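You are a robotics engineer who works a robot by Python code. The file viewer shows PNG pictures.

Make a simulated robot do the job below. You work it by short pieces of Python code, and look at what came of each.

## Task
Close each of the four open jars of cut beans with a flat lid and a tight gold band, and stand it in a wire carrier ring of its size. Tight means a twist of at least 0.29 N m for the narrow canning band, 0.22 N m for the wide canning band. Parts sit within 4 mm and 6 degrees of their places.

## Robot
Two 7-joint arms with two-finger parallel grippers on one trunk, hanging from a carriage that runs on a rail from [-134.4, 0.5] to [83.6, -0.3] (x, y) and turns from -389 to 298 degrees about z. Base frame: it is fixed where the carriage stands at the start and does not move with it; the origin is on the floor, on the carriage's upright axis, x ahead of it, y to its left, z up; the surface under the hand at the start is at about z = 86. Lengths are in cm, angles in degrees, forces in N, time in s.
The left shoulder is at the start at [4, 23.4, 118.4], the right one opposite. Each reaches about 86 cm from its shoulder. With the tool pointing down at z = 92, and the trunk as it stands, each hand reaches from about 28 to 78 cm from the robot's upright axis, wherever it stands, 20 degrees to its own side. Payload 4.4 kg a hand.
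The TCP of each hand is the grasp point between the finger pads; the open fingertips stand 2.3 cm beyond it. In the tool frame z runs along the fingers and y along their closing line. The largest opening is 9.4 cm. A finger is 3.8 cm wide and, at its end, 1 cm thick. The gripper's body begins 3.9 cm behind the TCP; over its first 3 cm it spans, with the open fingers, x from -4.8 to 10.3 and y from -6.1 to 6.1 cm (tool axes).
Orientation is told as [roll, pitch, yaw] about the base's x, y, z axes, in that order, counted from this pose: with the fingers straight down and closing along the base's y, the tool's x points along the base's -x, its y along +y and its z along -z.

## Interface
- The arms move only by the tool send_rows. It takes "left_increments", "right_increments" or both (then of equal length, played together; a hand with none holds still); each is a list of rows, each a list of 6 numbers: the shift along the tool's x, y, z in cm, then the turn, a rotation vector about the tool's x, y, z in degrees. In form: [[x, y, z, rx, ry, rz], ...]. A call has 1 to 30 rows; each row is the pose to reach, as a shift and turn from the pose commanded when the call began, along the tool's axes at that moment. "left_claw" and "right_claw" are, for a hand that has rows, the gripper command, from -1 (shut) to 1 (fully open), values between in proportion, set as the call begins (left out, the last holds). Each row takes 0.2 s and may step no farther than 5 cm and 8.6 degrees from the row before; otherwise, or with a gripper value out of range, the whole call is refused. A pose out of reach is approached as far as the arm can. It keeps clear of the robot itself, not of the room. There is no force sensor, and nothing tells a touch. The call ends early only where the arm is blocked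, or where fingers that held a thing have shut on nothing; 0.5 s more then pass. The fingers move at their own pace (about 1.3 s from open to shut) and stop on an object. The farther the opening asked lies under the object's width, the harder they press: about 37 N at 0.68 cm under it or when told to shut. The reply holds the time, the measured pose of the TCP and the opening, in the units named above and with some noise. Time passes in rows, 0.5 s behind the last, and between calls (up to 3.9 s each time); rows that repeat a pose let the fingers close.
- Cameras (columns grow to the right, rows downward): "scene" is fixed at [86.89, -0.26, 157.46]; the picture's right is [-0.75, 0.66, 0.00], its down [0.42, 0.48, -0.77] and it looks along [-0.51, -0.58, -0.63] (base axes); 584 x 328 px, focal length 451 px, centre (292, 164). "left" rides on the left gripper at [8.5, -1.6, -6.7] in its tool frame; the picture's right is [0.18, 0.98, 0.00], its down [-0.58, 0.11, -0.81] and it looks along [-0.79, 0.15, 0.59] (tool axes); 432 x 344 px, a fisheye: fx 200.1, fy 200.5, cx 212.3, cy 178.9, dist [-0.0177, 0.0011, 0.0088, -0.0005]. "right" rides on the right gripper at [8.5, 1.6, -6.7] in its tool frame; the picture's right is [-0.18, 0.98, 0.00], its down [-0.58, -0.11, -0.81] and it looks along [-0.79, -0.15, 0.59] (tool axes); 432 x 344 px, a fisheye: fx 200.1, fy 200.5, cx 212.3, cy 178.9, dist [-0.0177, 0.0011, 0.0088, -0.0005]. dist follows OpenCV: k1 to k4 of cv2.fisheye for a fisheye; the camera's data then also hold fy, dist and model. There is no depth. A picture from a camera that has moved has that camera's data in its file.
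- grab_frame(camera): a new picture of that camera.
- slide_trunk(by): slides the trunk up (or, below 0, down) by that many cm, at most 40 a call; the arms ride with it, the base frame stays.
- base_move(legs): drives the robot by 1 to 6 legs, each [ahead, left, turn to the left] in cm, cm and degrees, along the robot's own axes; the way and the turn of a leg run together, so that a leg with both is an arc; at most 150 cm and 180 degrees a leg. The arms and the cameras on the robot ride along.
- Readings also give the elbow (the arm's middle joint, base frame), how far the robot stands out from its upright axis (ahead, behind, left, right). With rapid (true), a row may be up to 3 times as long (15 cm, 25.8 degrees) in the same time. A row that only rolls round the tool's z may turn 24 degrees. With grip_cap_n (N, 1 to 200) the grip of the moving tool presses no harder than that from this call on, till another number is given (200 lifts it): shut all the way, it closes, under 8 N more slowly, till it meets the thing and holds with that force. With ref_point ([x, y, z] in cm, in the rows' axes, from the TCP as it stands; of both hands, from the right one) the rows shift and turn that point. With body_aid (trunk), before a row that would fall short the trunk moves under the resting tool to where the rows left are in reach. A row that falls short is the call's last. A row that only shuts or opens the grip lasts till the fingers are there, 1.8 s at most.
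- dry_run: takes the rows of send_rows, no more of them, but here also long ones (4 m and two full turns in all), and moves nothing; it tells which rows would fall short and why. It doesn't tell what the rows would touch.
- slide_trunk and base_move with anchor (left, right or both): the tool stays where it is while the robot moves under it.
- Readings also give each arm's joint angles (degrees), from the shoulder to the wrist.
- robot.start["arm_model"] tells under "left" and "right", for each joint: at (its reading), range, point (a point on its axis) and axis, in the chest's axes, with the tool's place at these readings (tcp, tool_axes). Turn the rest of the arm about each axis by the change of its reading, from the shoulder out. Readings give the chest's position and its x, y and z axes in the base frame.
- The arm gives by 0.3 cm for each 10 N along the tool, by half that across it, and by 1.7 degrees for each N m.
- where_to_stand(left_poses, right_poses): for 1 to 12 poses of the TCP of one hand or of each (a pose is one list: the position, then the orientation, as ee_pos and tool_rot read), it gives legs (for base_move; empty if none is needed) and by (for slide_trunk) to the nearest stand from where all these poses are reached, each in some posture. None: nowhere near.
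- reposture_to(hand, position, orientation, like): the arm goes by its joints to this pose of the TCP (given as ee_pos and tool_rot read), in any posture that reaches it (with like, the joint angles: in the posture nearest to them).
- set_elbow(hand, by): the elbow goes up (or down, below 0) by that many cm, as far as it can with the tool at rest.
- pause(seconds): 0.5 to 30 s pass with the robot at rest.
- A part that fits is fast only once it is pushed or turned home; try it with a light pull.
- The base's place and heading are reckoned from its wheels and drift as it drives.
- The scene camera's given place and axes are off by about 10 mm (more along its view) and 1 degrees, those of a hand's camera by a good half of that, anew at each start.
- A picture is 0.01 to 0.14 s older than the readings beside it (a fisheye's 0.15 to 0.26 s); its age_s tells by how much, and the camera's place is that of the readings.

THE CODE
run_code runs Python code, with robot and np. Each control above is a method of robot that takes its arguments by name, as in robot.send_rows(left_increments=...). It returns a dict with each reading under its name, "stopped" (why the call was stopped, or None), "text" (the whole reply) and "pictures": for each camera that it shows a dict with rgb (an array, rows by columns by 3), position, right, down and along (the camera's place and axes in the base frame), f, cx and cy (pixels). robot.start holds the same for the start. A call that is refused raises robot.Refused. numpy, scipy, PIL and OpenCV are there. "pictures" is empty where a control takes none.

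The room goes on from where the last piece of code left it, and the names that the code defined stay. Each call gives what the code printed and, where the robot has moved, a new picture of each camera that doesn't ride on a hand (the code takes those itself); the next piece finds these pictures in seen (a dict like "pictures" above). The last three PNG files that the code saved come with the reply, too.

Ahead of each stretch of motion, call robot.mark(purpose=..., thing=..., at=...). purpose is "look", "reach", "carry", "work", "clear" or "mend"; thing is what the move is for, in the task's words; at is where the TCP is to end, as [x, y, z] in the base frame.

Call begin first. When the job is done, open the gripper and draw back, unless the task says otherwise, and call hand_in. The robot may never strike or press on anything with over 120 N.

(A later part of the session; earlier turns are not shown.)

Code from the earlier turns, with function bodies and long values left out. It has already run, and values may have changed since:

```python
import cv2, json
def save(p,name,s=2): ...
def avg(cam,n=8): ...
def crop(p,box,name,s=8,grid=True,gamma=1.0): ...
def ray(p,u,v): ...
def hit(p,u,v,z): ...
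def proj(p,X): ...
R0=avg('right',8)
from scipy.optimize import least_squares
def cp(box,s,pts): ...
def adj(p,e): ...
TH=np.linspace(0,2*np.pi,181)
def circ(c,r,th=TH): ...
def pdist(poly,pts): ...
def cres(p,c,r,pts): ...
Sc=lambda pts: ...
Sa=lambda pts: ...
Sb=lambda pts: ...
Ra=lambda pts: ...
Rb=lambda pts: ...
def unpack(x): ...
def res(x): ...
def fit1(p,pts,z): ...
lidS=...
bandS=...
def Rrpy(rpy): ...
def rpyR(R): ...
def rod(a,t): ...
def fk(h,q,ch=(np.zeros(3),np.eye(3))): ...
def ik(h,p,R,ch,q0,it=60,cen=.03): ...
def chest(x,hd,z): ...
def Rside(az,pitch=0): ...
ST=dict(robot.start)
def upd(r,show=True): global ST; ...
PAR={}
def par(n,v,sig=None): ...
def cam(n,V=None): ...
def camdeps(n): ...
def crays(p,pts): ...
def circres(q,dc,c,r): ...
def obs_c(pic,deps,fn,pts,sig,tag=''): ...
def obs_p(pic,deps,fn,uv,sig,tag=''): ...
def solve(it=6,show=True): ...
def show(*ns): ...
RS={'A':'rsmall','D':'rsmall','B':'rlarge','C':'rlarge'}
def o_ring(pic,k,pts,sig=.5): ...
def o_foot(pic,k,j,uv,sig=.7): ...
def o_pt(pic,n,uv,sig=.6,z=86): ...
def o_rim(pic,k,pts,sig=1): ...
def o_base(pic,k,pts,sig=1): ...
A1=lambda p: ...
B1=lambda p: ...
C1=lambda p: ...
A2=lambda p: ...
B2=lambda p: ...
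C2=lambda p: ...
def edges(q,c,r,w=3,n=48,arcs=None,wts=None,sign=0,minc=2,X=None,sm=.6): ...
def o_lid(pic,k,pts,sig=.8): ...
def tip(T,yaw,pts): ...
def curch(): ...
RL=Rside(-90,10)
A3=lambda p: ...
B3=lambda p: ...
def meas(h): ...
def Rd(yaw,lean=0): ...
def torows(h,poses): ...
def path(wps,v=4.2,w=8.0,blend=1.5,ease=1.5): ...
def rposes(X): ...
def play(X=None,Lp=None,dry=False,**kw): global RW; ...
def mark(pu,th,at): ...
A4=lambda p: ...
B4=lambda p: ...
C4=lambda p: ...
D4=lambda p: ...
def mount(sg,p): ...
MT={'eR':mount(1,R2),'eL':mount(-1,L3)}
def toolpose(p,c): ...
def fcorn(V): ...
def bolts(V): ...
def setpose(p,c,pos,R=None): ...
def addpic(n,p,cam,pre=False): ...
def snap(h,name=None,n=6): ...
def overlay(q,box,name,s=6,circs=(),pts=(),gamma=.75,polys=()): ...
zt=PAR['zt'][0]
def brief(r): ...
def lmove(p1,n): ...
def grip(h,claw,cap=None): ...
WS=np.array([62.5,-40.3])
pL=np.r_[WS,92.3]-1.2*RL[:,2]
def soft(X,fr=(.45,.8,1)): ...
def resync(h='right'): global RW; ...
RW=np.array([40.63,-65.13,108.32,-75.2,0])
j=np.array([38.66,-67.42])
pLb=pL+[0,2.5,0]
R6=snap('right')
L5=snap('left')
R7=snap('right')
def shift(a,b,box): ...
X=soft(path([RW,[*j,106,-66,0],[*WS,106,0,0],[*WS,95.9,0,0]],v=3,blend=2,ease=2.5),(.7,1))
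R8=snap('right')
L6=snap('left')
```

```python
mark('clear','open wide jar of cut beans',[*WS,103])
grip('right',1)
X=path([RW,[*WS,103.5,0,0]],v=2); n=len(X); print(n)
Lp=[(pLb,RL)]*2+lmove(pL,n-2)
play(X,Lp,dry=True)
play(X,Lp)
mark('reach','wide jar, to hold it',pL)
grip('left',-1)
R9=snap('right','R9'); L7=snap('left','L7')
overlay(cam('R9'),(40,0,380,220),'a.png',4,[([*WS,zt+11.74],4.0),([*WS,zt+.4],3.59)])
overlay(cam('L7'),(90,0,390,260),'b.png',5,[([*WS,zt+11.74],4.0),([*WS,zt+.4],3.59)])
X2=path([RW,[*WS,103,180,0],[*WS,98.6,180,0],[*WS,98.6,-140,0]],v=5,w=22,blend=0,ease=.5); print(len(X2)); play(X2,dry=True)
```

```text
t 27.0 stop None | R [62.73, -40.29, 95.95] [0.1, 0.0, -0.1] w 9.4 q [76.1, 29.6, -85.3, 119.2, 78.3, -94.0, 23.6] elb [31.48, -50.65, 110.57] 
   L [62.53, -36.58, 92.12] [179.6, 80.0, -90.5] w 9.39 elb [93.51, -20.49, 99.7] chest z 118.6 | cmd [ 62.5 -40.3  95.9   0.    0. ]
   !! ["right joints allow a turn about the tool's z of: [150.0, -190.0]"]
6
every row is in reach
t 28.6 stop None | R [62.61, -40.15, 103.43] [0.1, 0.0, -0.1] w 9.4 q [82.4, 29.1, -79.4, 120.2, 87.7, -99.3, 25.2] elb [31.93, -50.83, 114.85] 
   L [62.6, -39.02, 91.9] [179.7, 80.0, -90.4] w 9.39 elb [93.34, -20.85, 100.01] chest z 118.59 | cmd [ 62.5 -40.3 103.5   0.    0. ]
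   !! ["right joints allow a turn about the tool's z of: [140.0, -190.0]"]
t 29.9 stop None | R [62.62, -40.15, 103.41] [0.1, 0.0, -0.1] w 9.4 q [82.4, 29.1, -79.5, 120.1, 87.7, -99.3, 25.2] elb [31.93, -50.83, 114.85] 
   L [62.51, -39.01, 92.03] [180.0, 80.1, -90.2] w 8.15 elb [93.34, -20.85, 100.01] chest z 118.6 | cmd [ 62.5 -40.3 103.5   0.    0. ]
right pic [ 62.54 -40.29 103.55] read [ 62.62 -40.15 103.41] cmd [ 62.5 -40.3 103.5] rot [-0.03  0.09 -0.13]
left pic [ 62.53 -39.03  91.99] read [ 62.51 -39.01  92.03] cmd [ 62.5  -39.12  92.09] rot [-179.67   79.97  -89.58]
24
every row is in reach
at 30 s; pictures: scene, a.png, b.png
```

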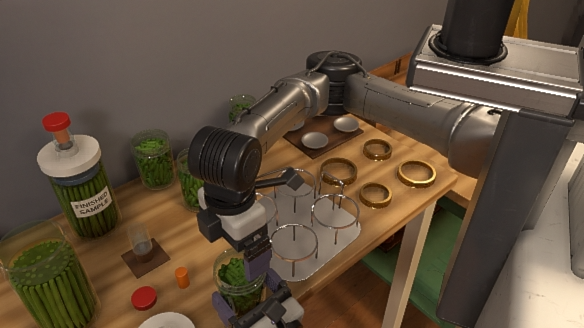

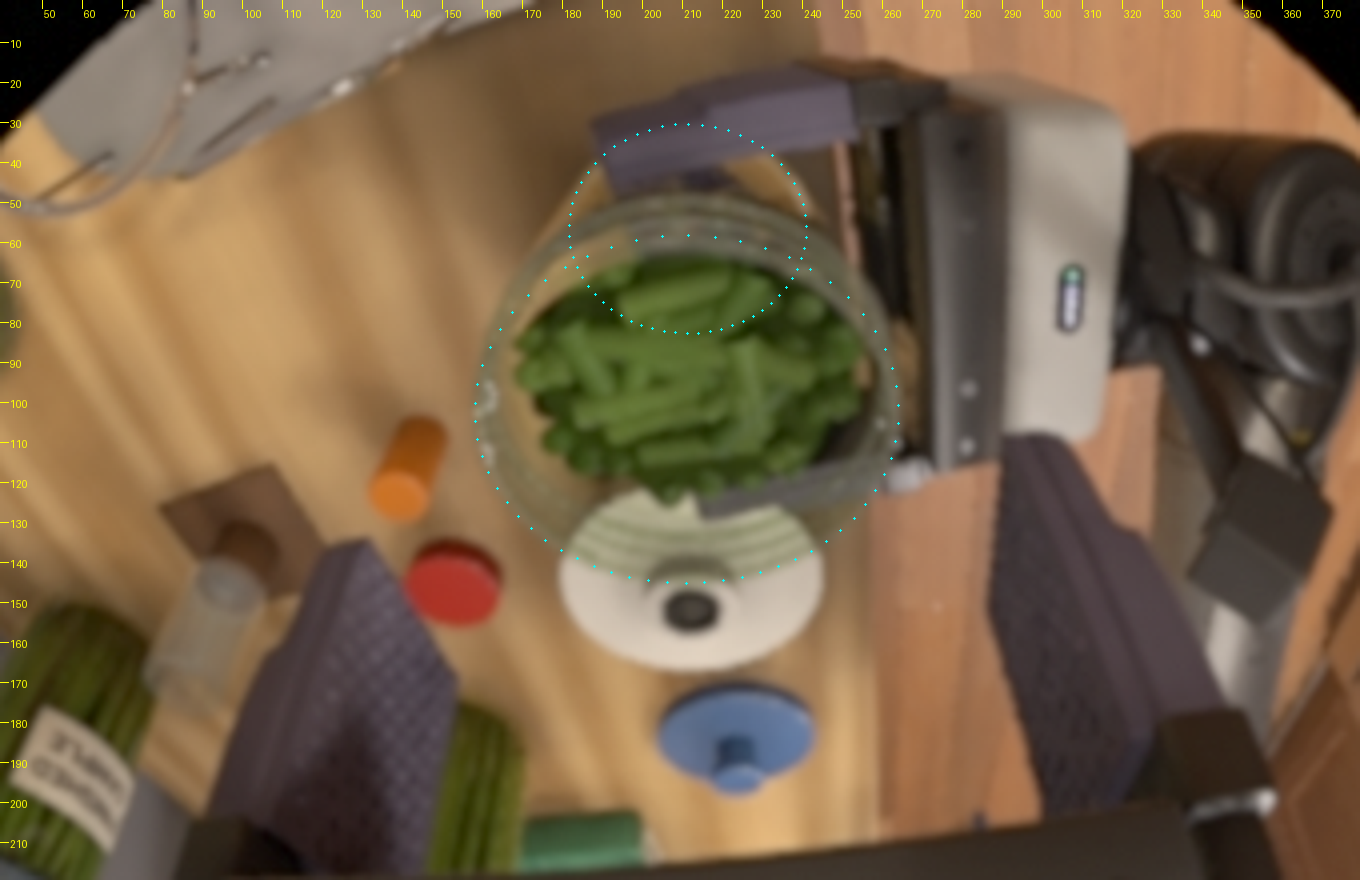

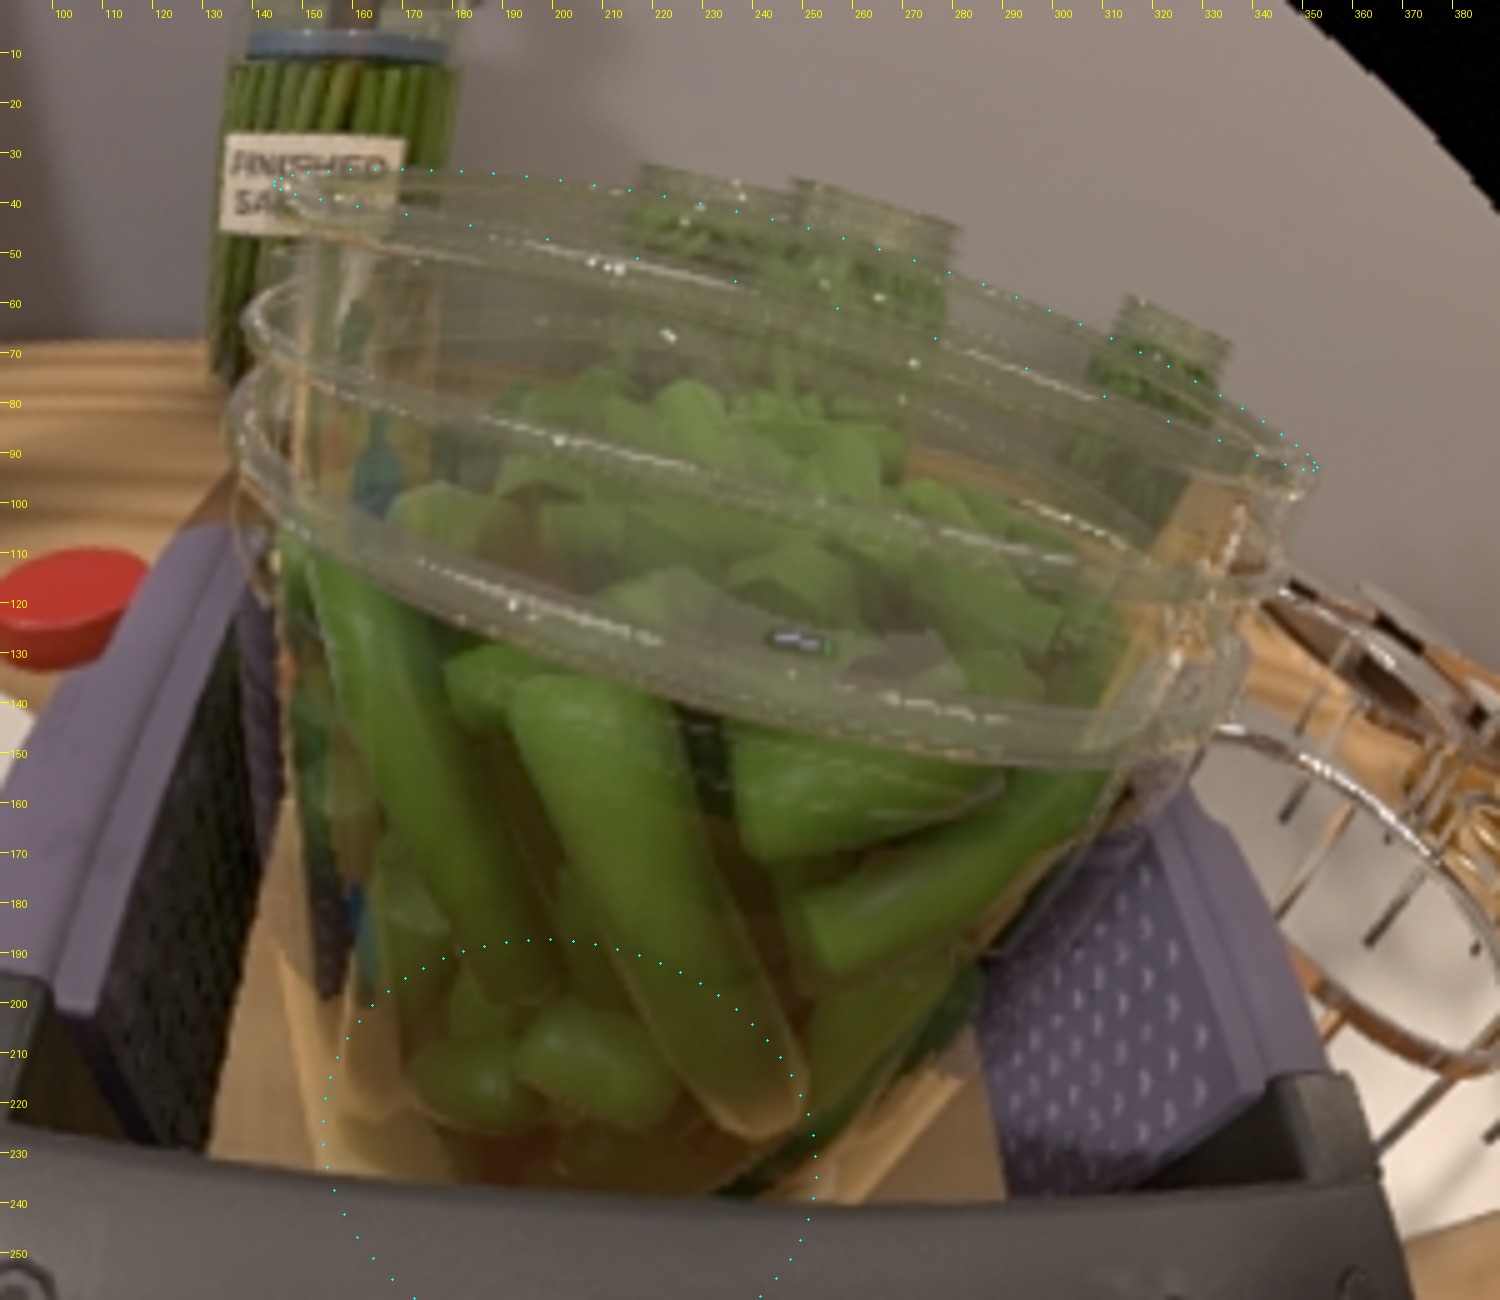

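```python
E=lambda p:cp((40,0),4,p)
o_pt('R9','orgc',E([(398,496)]),.7); o_pt('R9','redc',E([(453,588)]),.7); o_pt('R9','mat0',E([(273,462)]),.8); o_pt('R9','mat2',E([(158,510)]),.8)
l=PAR['lidW1'].copy()
mark('reach','wide flat lid',[*l,90.3])
X=path([RW,[45,-55,105.5,-40,0],[l[0]+1,l[1]+2,103,-85,0],[*l,94,-90,0]],blend=3); play(X,dry=True); play(X)
R10=snap('right','R10'); q=cam('R10')
overlay(q,(0,0,432,240),'a.png',4,[([*PAR['lid'+k],PAR['zl'][0]],PAR['rl'+k[0]][0]) for k in lidS]+[([*PAR['jar4'],zt+12.55],3.18)])
```

```text
every row is in reach
t 33.5 stop None | R [21.73, -75.51, 93.87] [-0.2, 0.2, -89.9] w 9.4 q [74.3, 62.3, -78.2, 62.1, 84.5, -85.0, 23.9] elb [11.38, -45.07, 113.21] 
   L [62.51, -39.01, 92.03] [-179.9, 80.1, -90.0] w 8.15 elb [93.29, -21.11, 99.63] chest z 118.18 | cmd [ 21.56 -75.58  94.   -90.     0.  ]
   !! ["right joints allow a turn about the tool's z of: [140.0, -190.0]"]
right pic [ 21.57 -75.48  94.03] read [ 21.73 -75.51  93.87] cmd [ 21.56 -75.58  94.  ] rot [ -0.17   0.13 -89.82]
at 34 s; pictures: scene, a.png
```

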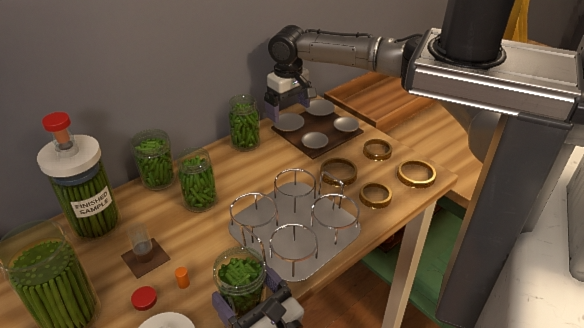

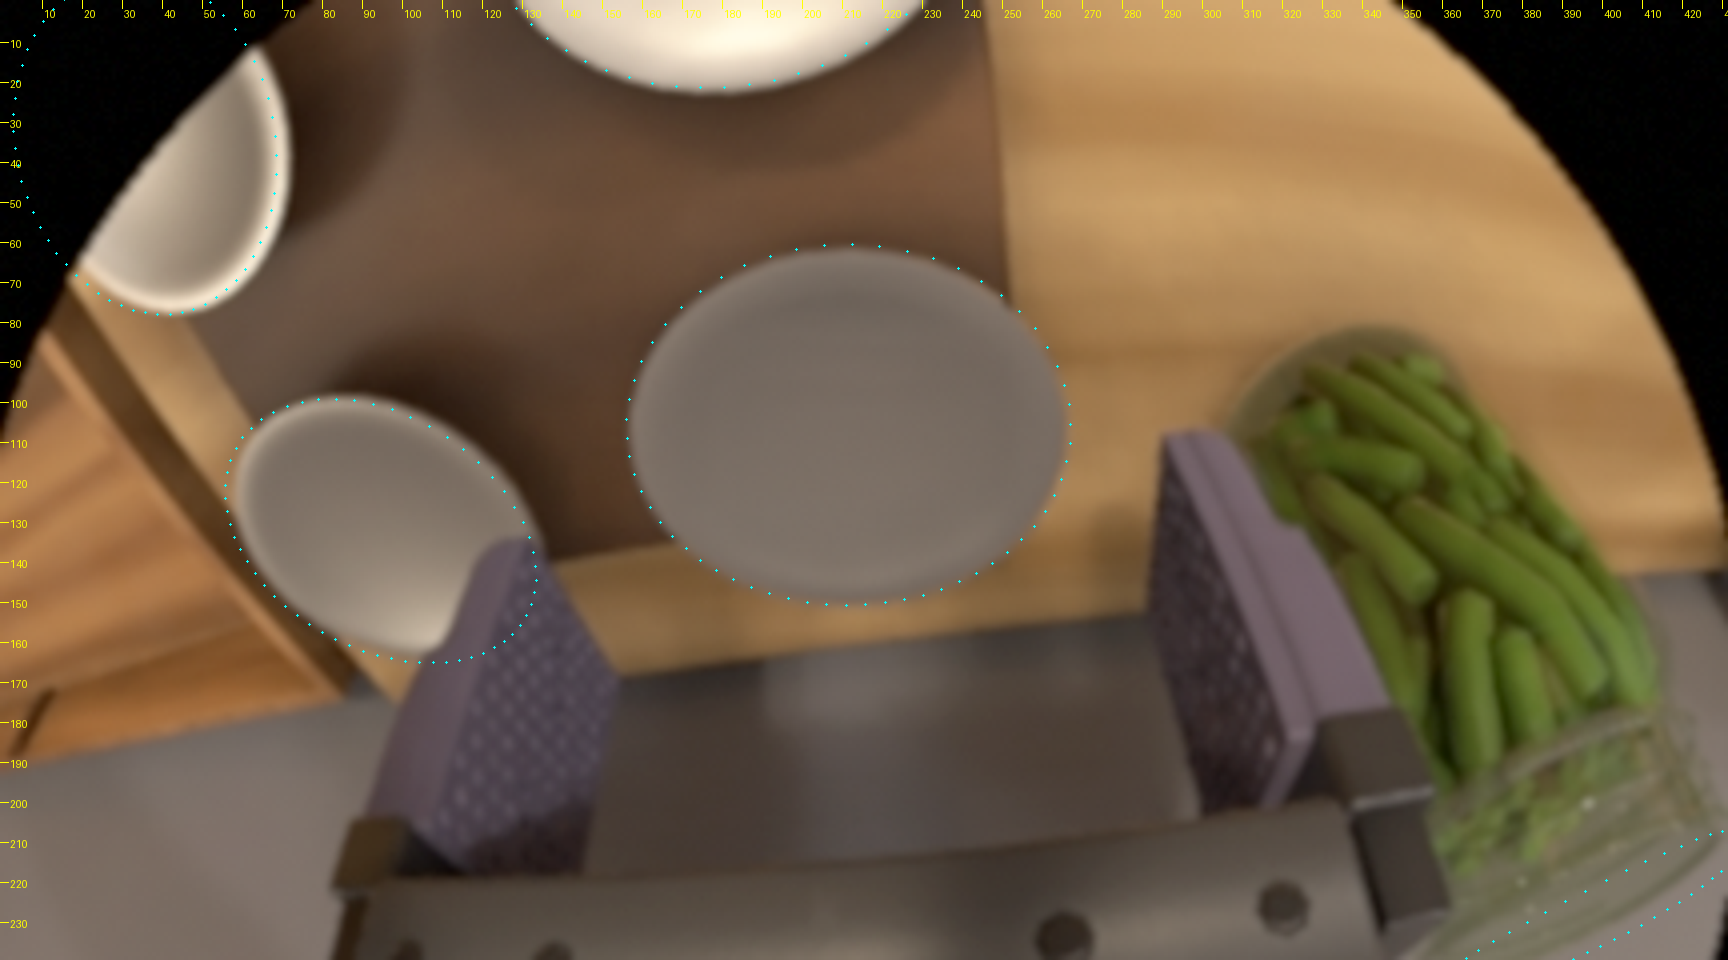

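```python
def fmask(width,c='eR',pad=5):
    q=adj(MT[c],PAR[c]); M=np.zeros((344,432),np.uint8)
    for sg in (-1,1):
        B=np.array([[x,sg*y,z] for x in np.linspace(-1.9,1.9,3) for y,z in [(width/2,2.3),(width/2+1,2.3),(width/2+1.4,.4),(width/2+1.5,-3),(width/2,-3),(width/2,0)]])
        cv2.fillConvexPoly(M,cv2.convexHull(np.int32(proj(q,B).round())),1)
    U=proj(q,np.array([[2.6,y,-3.85] for y in np.linspace(-6,6,15)])); cv2.fillPoly(M,[np.int32(np.r_[U,[[U[-1,0],343],[U[0,0],343]]])],1)
    M|=(R0['f64'].max(2)<12).astype(np.uint8)&(np.hypot(*np.meshgrid(np.arange(432)-212,np.arange(344)-179))>200)
    return cv2.dilate(M,np.ones((2*pad+1,2*pad+1),np.uint8))>0
def lin(q): return dict(q,f64=255*(q['f64']/255)**2.2)
def keep(e,M): 
    if len(e)==0: return e
    i=np.int32(e.round()); return e[~M[np.clip(i[:,1],0,343),np.clip(i[:,0],0,431)]]
M=fmask(9.4); q=lin(cam('R10')); es=[]
for k in lidS:
    e=keep(edges(q,[*PAR['lid'+k],PAR['zl'][0]],PAR['rl'+k[0]][0],5,36,minc=1),M); es.append(e); o_lid('R10',k,e,.8)
solve(4); show('eR','eL','zt','zl','rlW','rlN','lidW1','lidW2','lidN1','lidN2','nR10','nR9','nR2','nR1')
overlay(cam('R10'),(0,0,330,200),'a.png',4,[([*PAR['lid'+k],PAR['zl'][0]],PAR['rl'+k[0]][0]) for k in lidS],es)
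```

```text
rms 0.66 step 0.005
  bad R10 lidW2 [ 0.3  0.5  0.4  0.4  0.3  0.5  0.3  0.1 -0.1 -0.3 -0.4 -0.5 -0.4  1. ]
eR [ 0.06  0.11 -0.04 -0.68 -0.4   0.51] +- [0.02 0.04 0.06 0.09 0.08 0.07]
eL [-0.64 -0.14  1.68  0.33  0.51  0.37] +- [0.02 0.04 0.05 0.08 0.07 0.06]
zt [85.9] +- [0.09]
zl [88.49] +- [0.06]
rlW [4.12] +- [0.02]
rlN [3.35] +- [0.01]
lidW1 [ 21.52 -75.67] +- [0.04 0.06]
lidW2 [ 10.55 -75.29] +- [0.06 0.07]
lidN1 [ 21.88 -65.28] +- [0.04 0.05]
lidN2 [ 10.94 -64.96] +- [0.06 0.06]
nR10 [-0.03  0.03 -0.04  0.02 -0.01 -0.01] +- [0.03 0.03 0.04 0.05 0.05 0.05]
nR9 [-0.02  0.   -0.01  0.   -0.02 -0.  ] +- [0.04 0.04 0.04 0.05 0.05 0.05]
nR2 [-0.01 -0.05  0.02  0.02  0.02  0.01] +- [0.03 0.03 0.03 0.05 0.04 0.04]
nR1 [ 0.02  0.03  0.02 -0.05 -0.01  0.02] +- [0.03 0.03 0.04 0.04 0.04 0.04]
at 34 s; pictures: a.png
```

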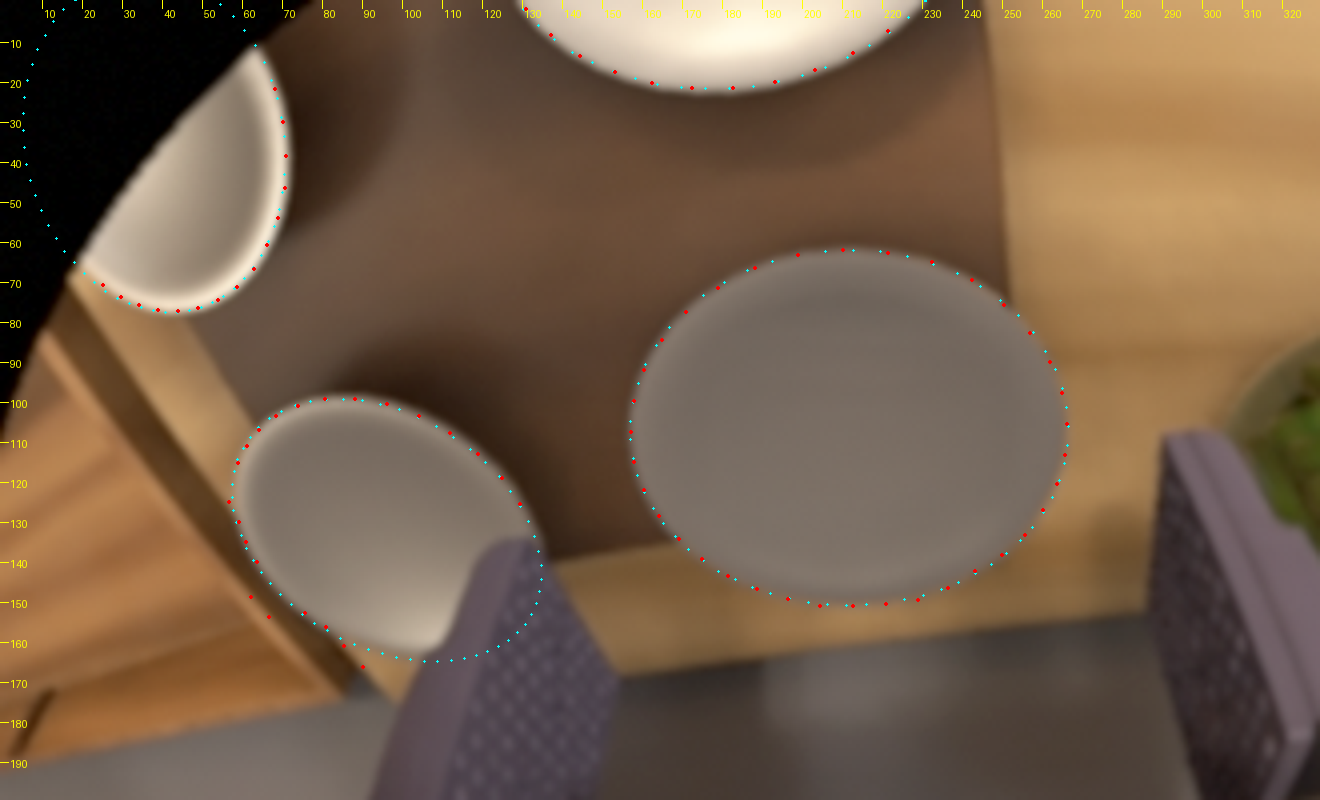

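```python
OFF=np.array([.07,.05,-.03])
l=PAR['lidW1']-OFF[:2]
play(path([RW,[*l,90.2,-90,0]],v=2))
grip('right',-1,15)
R11=snap('right'); 
def inhand(p,c0,r,fixr=True,w=5,tilt=False,arcs=None,width=None,**kw):
    """circle held in the right hand, in tool axes"""
    q=dict(adj(MT['eR'],PAR['eR']),f64=p['f64'],rgb=p['rgb']); M=fmask(width or ST['right_gripper_width'],pad=2)
    x=np.r_[c0,r,0.]
    def F(x): 
        return lambda r_,t: x[:3]+circ([0,0,0],r_,t)@rod([0,1,0],np.radians(x[4])).T
    for w_ in (w,2.5):
        e=edges(lin(q),None,x[3],w_,72,arcs=arcs,X=F(x),minc=1,**kw)
        if not arcs: e=keep(e,M)
        f=lambda y: np.r_[pdist(proj(q,F(y)(y[3],TH)),e),(y[3]-r)*(300 if fixr else .1),y[4]*(.01 if tilt else 100)]
        s_=least_squares(f,x,loss='soft_l1',f_scale=.5); x=s_.x
    print('in hand',x.round(3),'n',len(e),'med res',np.median(np.abs(s_.fun)).round(2))
    return x,q,e,F(x)(x[3],TH[::3])
x,q,e,C=inhand(R11,[0,0,1.7],4.12); inhand(R11,x[:3],4.12,tilt=True)
overlay(q,(90,50,350,230),'a.png',5,pts=[e],polys=[C])
```

```text
t 34.8 stop None | R [21.56, -75.65, 90.15] [-0.2, 0.0, -89.8] w 9.4 q [70.5, 60.7, -78.1, 59.1, 84.4, -81.0, 22.5] elb [11.95, -44.96, 111.8] 
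   L [62.51, -39.01, 92.03] [180.0, 80.0, -90.1] w 8.15 elb [93.29, -21.11, 99.63] chest z 118.18 | cmd [ 21.45 -75.72  90.2  -90.     0.  ]
   !! ["right joints allow a turn about the tool's z of: [150.0, -190.0]"]
t 36.2 stop None | R [21.57, -75.64, 90.14] [-0.1, 0.2, -90.3] w 8.17 q [70.5, 60.7, -78.0, 59.2, 84.4, -81.0, 23.0] elb [11.95, -44.96, 111.8] 
   L [62.51, -39.01, 92.03] [180.0, 80.0, -90.1] w 8.15 elb [93.29, -21.11, 99.63] chest z 118.18 | cmd [ 21.45 -75.72  90.2  -90.     0.  ]
   !! ["right joints allow a turn about the tool's z of: [150.0, -190.0]"]
right pic [ 21.37 -75.59  90.05] read [ 21.57 -75.64  90.14] cmd [ 21.45 -75.72  90.2 ] rot [ -0.2    0.23 -90.27]
in hand [ 0.134  0.048  1.283  4.12  -0.   ] n 49 med res 0.3
in hand [ 0.056  0.027  1.389  4.12  -1.192] n 49 med res 0.19
at 36 s; pictures: scene, a.png
```

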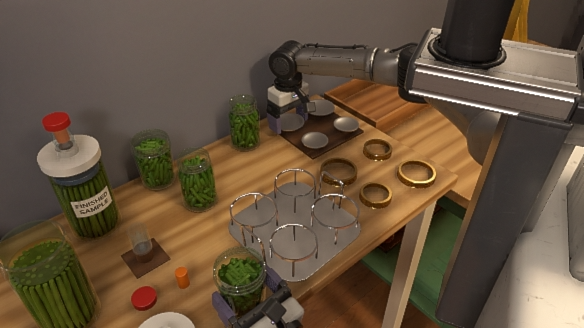

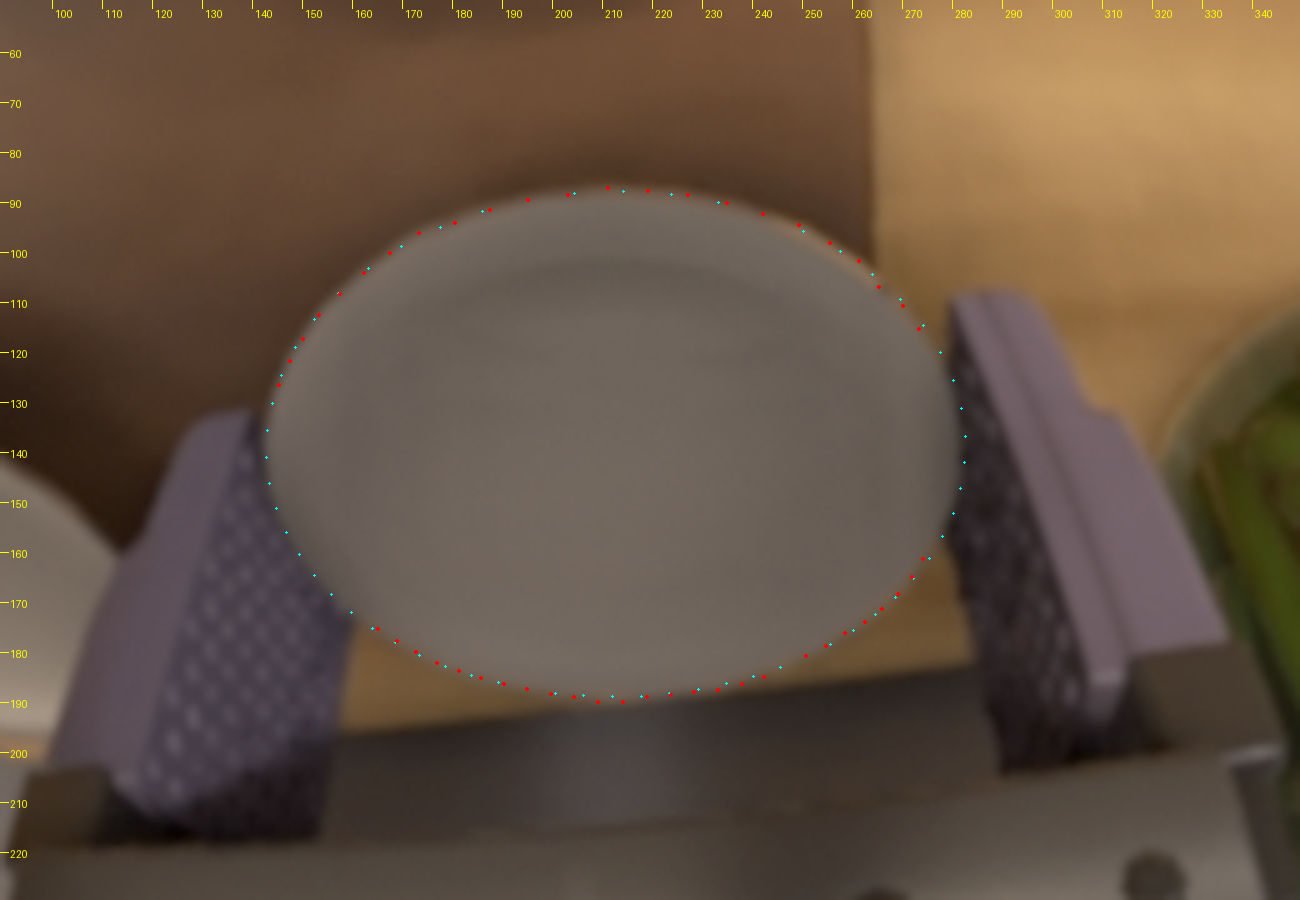

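```python
mark('carry','wide flat lid',[*WS,99.3])
W0=WS-OFF[:2]
X=path([RW,[l[0],l[1],95,-90,0],[l[0]+2,l[1]+6,103.5,-90,0],[45,-53,105,-90,0],[*W0,104,-90,0],[*W0,100.7,-90,0]],blend=2); play(X,dry=True); play(X)
R12=snap('right'); L8=snap('left','L8')
x,q,e,C=inhand(R12,[0,0,1.4],4.12,tilt=True)
T=R12['T']; overlay(cam('L8'),(90,0,390,170),'b.png',5,[([*WS,zt+11.74],4.0)],polys=[T[0]+C@T[1].T]); overlay(q,(90,50,350,230),'a.png',4,pts=[e],polys=[C])
```

```text
every row is in reach
t 40.0 stop None | R [62.62, -40.21, 100.74] [-0.1, 0.2, -90.3] w 8.17 q [79.7, 29.3, -81.0, 120.1, 84.3, -97.9, 114.8] elb [31.9, -50.7, 112.44] 
   L [62.52, -39.01, 92.02] [179.9, 79.9, -90.1] w 8.15 elb [93.27, -20.95, 100.14] chest z 118.47 | cmd [ 62.43 -40.35 100.7  -90.     0.  ]
   !! ["right joints allow a turn about the tool's z of: [60.0, -280.0]"]
right pic [ 62.47 -40.16 100.74] read [ 62.62 -40.21 100.74] cmd [ 62.43 -40.35 100.7 ] rot [ -0.14   0.12 -90.2 ]
left pic [ 62.53 -39.03  91.98] read [ 62.52 -39.01  92.02] cmd [ 62.5  -39.12  92.09] rot [-179.74   79.87  -89.65]
in hand [0.168 0.029 1.245 4.12  0.322] n 48 med res 0.27
at 40 s; pictures: scene, b.png, a.png
```

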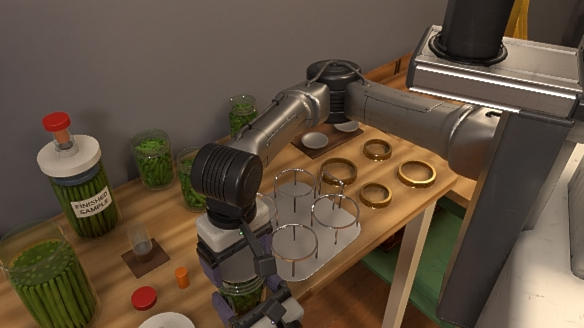

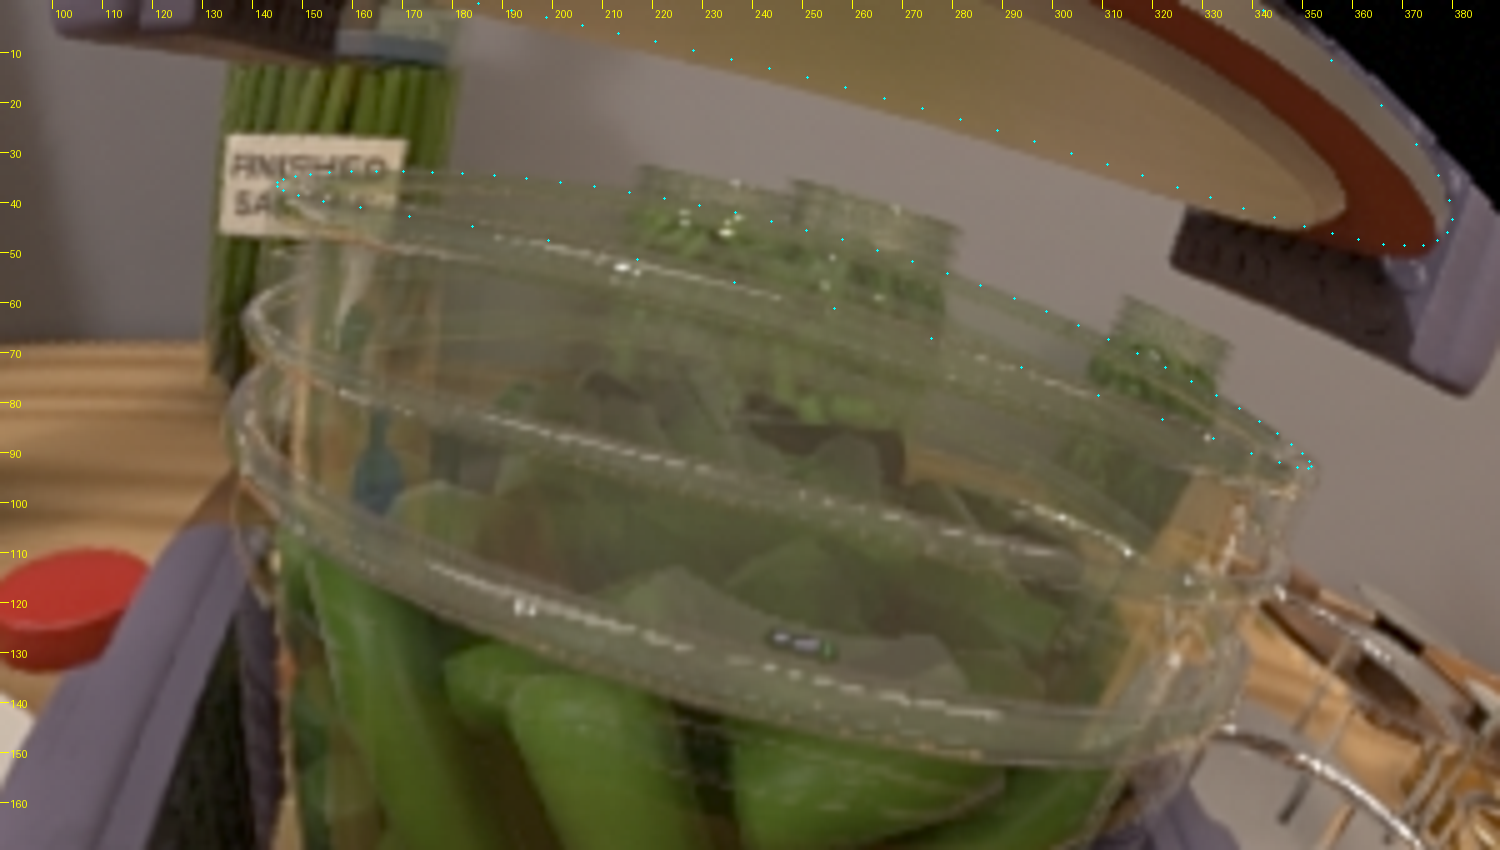

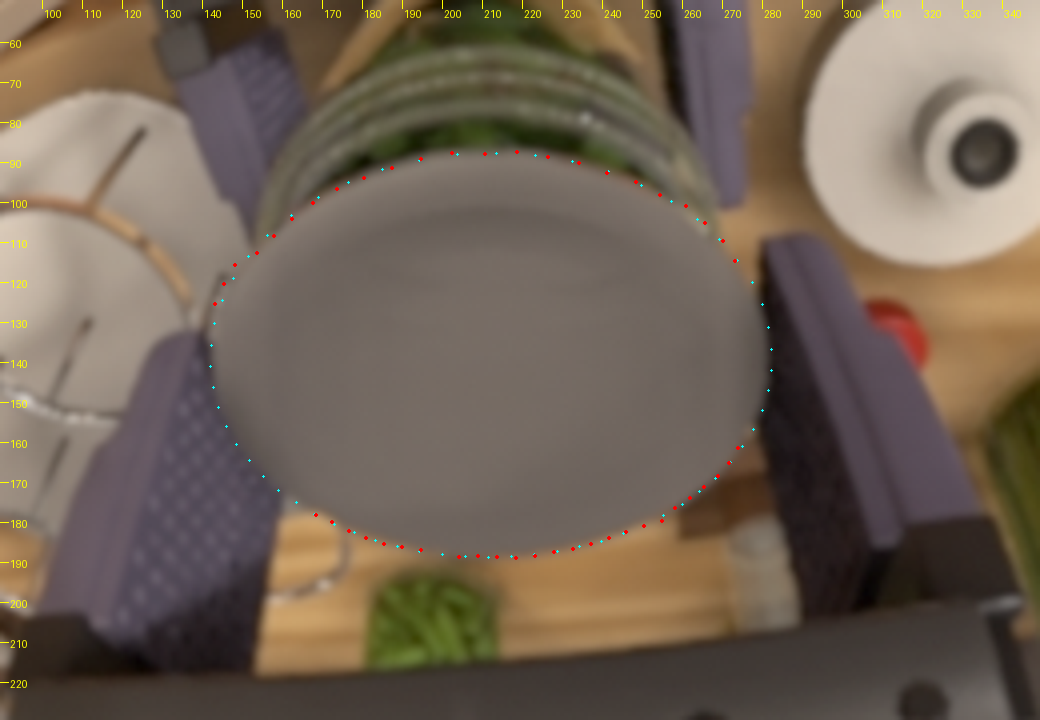

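```python
Fp=lambda p:cp((90,0),5,p); qL=cam('L8'); qR=adj(R12,PAR['eR'])
low=Fp([(1185,0),(1290,72),(1370,142),(1420,202),(1437,240),(1410,257),(1360,251),(1305,233)])
plug=Fp([(530,25),(700,72),(900,130),(1100,190),(1200,216),(1270,228)])
def f(y): return np.r_[cres(qR,y[:3],y[3],e),cres(qL,[y[0],y[1],y[2]-.1],y[3]-.05,low)*2,(y[3]-4.14)*10]
s_=least_squares(f,[*WS,99.4,4.12],loss='soft_l1'); print('lid',s_.x.round(2),s_.fun[-9:].round(1),'tcp',T[0].round(2)); lidw=s_.x
s2=least_squares(lambda y:cres(qL,[*lidw[:2],y[0]],y[1],plug),[99,3.6]); print('plug',s2.x.round(2),s2.fun.round(1))
rimL=Fp([(500,175),(600,187),(1000,289),(1075,322),(1321,474),(274,188)])
rimR=cp((40,0),4,[(476,420),(495,485),(540,535),(620,574),(690,583),(760,574),(840,530),(885,470)])
s3=least_squares(lambda y:np.r_[cres(qL,y[:3],y[3],rimL),cres(cam('R9'),y[:3],y[3],rimR)],[*WS,97.6,4]); print('rim',s3.x.round(2),s3.fun.round(1))
overlay(qR,(130,40,290,130),'a.png',8,[([*WS,97.64],4.0)])
```

```text
lid [ 62.54 -40.07  99.47   4.1 ] [ 1.7 -0.3 -1.3 -1.3  1.1  0.2 -0.4 -1.8 -0.4] tcp [ 62.51 -40.25 100.73]
plug [99.09  3.09] [-1.7 -0.2  1.   0.8  0.   0.1]
rim [ 62.46 -40.3   97.62   4.05] [ 0.2  0.1  0.7  0.3  0.2  0.5 -0.3  0.  -0.1 -0.1 -0.1  0.1 -0.5 -0.9]
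at 40 s; pictures: a.png
```

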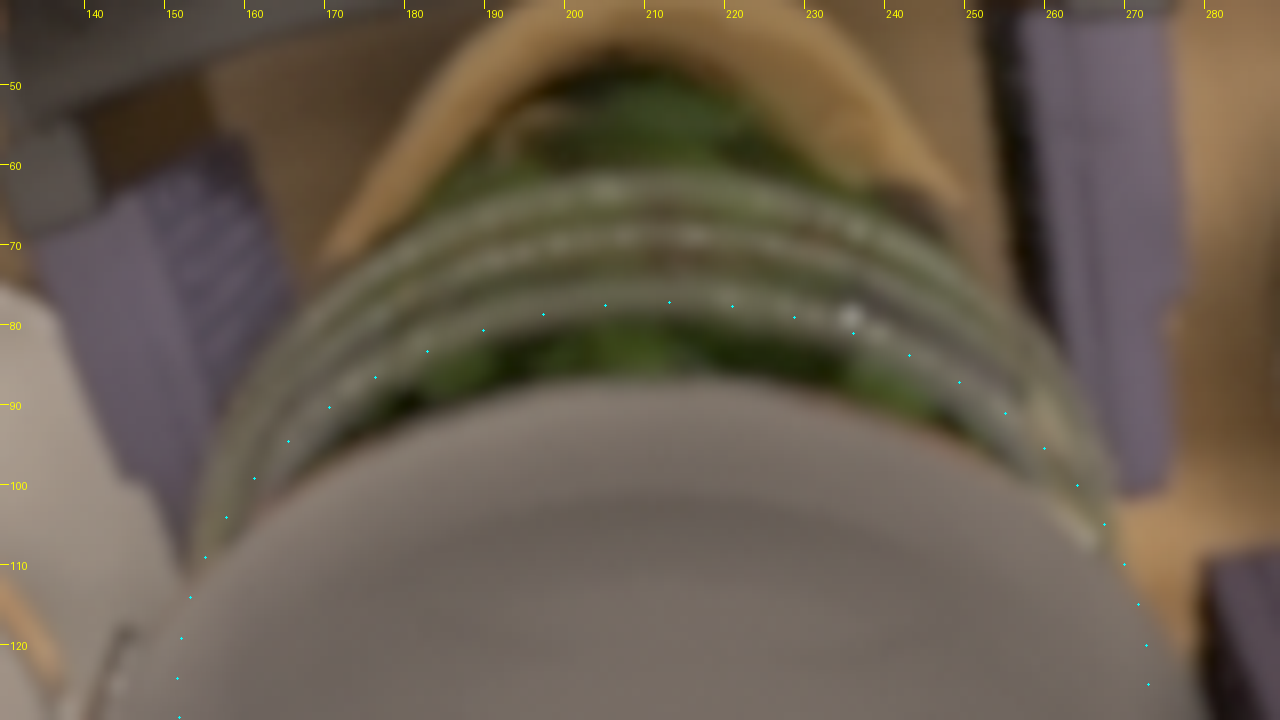

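```python
t=RW+[-.1,-.23,-1.67,0,0]
play(np.array([t+[0,0,1.1,0,0],t+[0,0,.45,0,0],t+[0,0,.1,0,0],t]))
R13=snap('right'); L9=snap('left')
x,q,e,C=inhand(R13,[0.15,0,1.3],4.12,tilt=True)
T=R13['T']; overlay(adj(L9,PAR['eL']),(90,0,390,170),'b.png',5,[([62.46,-40.3,97.62],4.05)]); overlay(q,(90,50,350,230),'a.png',4,pts=[e],polys=[C])
```

```text
t 40.9 stop None | R [62.59, -40.59, 99.23] [0.0, 0.3, -90.3] w 8.17 q [78.3, 29.7, -81.9, 119.7, 82.4, -96.9, 113.9] elb [31.76, -50.66, 111.75] 
   L [62.52, -39.01, 92.03] [179.9, 80.0, -90.1] w 8.15 elb [93.27, -20.95, 100.14] chest z 118.48 | cmd [ 62.33 -40.58  99.03 -90.     0.  ]
   !! ["right joints allow a turn about the tool's z of: [60.0, -280.0]"]
right pic [ 62.37 -40.42  99.38] read [ 62.59 -40.59  99.23] cmd [ 62.33 -40.58  99.03] rot [ -0.13   0.23 -90.24]
left pic [ 62.53 -39.03  91.98] read [ 62.52 -39.01  92.03] cmd [ 62.5  -39.12  92.09] rot [-179.73   79.92  -89.64]
in hand [0.162 0.088 1.203 4.12  0.635] n 42 med res 0.28
at 41 s; pictures: scene, b.png, a.png
```

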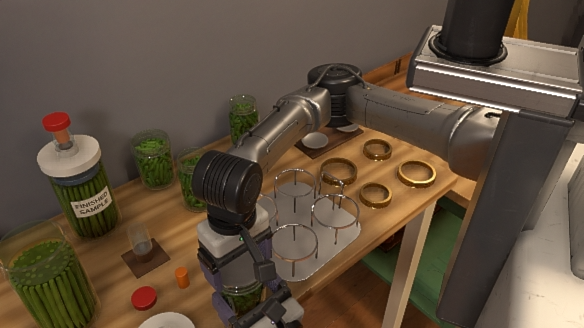

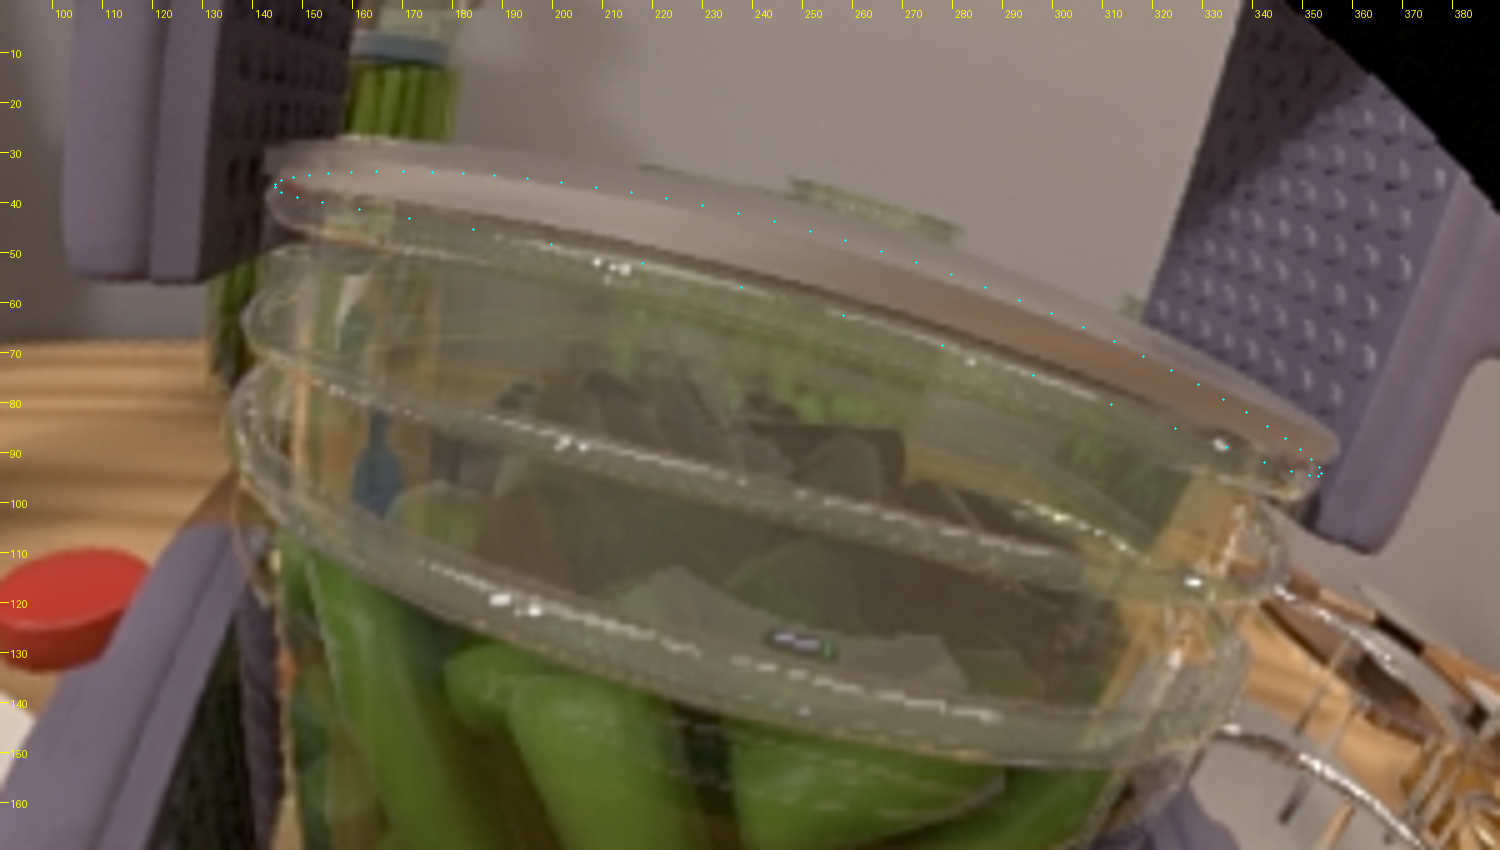

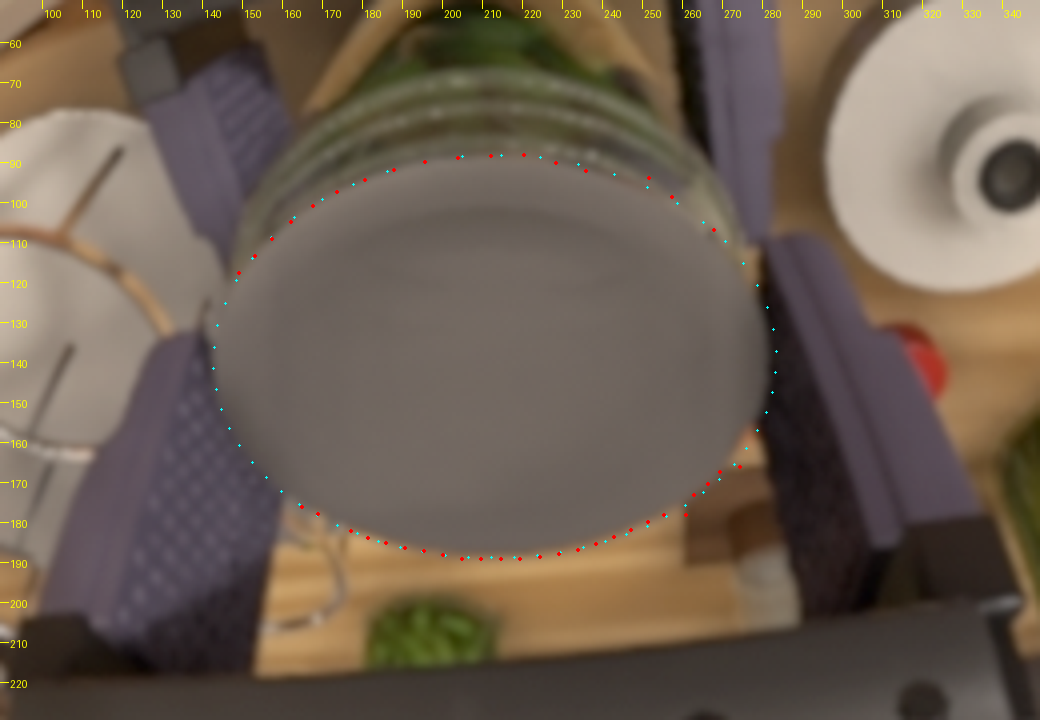

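```python
S=cam('S'); zt=PAR['zt'][0]
par('hb',1.6,.3); par('rbW',4.4); par('rbN',3.6)
for k in bandS:
    f_=fit1(S,bandS[k],zt+1.6); par('band'+k,f_[:2]); print(k,f_.round(2))
b=PAR['bandW1'].copy()
mark('clear','wide flat lid',[*WS,104])
grip('right',1)
mark('reach','wide gold band',[*b,88.7])
X=path([RW,[*RW[:2],101,-90,0],[*RW[:2],104.5,-80,0],[32,-52,104,15,0],[*b,99,35,0],[*b,93,45,0]],blend=1.5,w=8.3); print(len(X)); play(X,dry=True); play(X)
R14=snap('right','R14'); L10=snap('left','L10')
overlay(cam('L10'),(90,0,390,170),'b.png',4,[([62.46,-40.3,97.62],4.05)])
overlay(cam('R14'),(0,0,432,240),'a.png',4,[([*PAR['band'+k],zt+1.6],PAR['rb'+k[0]][0]) for k in bandS]+[([*PAR['ring'+k],PAR['zr'][0]],PAR[RS[k]][0]) for k in 'ABCD'])
```

```text
N1 [ 11.58 -53.74   3.6 ]
W1 [ 24.62 -54.32   4.35]
N2 [ 24.2  -43.36   3.53]
W2 [ 11.42 -41.97   4.37]
t 41.7 stop None | R [62.54, -40.45, 99.0] [0.0, 0.2, -90.2] w 9.38 q [78.1, 29.8, -82.1, 119.7, 82.2, -96.8, 113.7] elb [31.73, -50.42, 111.71] 
   L [62.52, -39.01, 92.03] [180.0, 80.0, -90.1] w 8.15 elb [93.4, -20.71, 100.04] chest z 118.46 | cmd [ 62.33 -40.58  99.03 -90.     0.  ]
   !! ["right joints allow a turn about the tool's z of: [60.0, -280.0]"]
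19
every row is in reach
t 45.8 stop None | R [24.72, -54.24, 92.96] [0.2, -0.1, 44.8] w 9.38 q [63.6, 86.5, -78.4, 116.5, 82.0, -77.8, -79.3] elb [0.52, -34.03, 116.78] 
   L [62.52, -39.0, 92.03] [-180.0, 80.1, -90.1] w 8.15 elb [93.33, -20.67, 100.26] chest z 118.52 | cmd [ 24.62 -54.32  93.    45.     0.  ]
   !! ["right joints allow a turn about the tool's z of: [250.0, -90.0]"]
right pic [ 24.65 -54.16  92.95] read [ 24.72 -54.24  92.96] cmd [ 24.62 -54.32  93.  ] rot [ 0.28 -0.18 44.92]
left pic [ 62.53 -39.02  91.99] read [ 62.52 -39.    92.03] cmd [ 62.5  -39.12  92.09] rot [-179.63   80.03  -89.6 ]
at 46 s; pictures: scene, b.png, a.png
```

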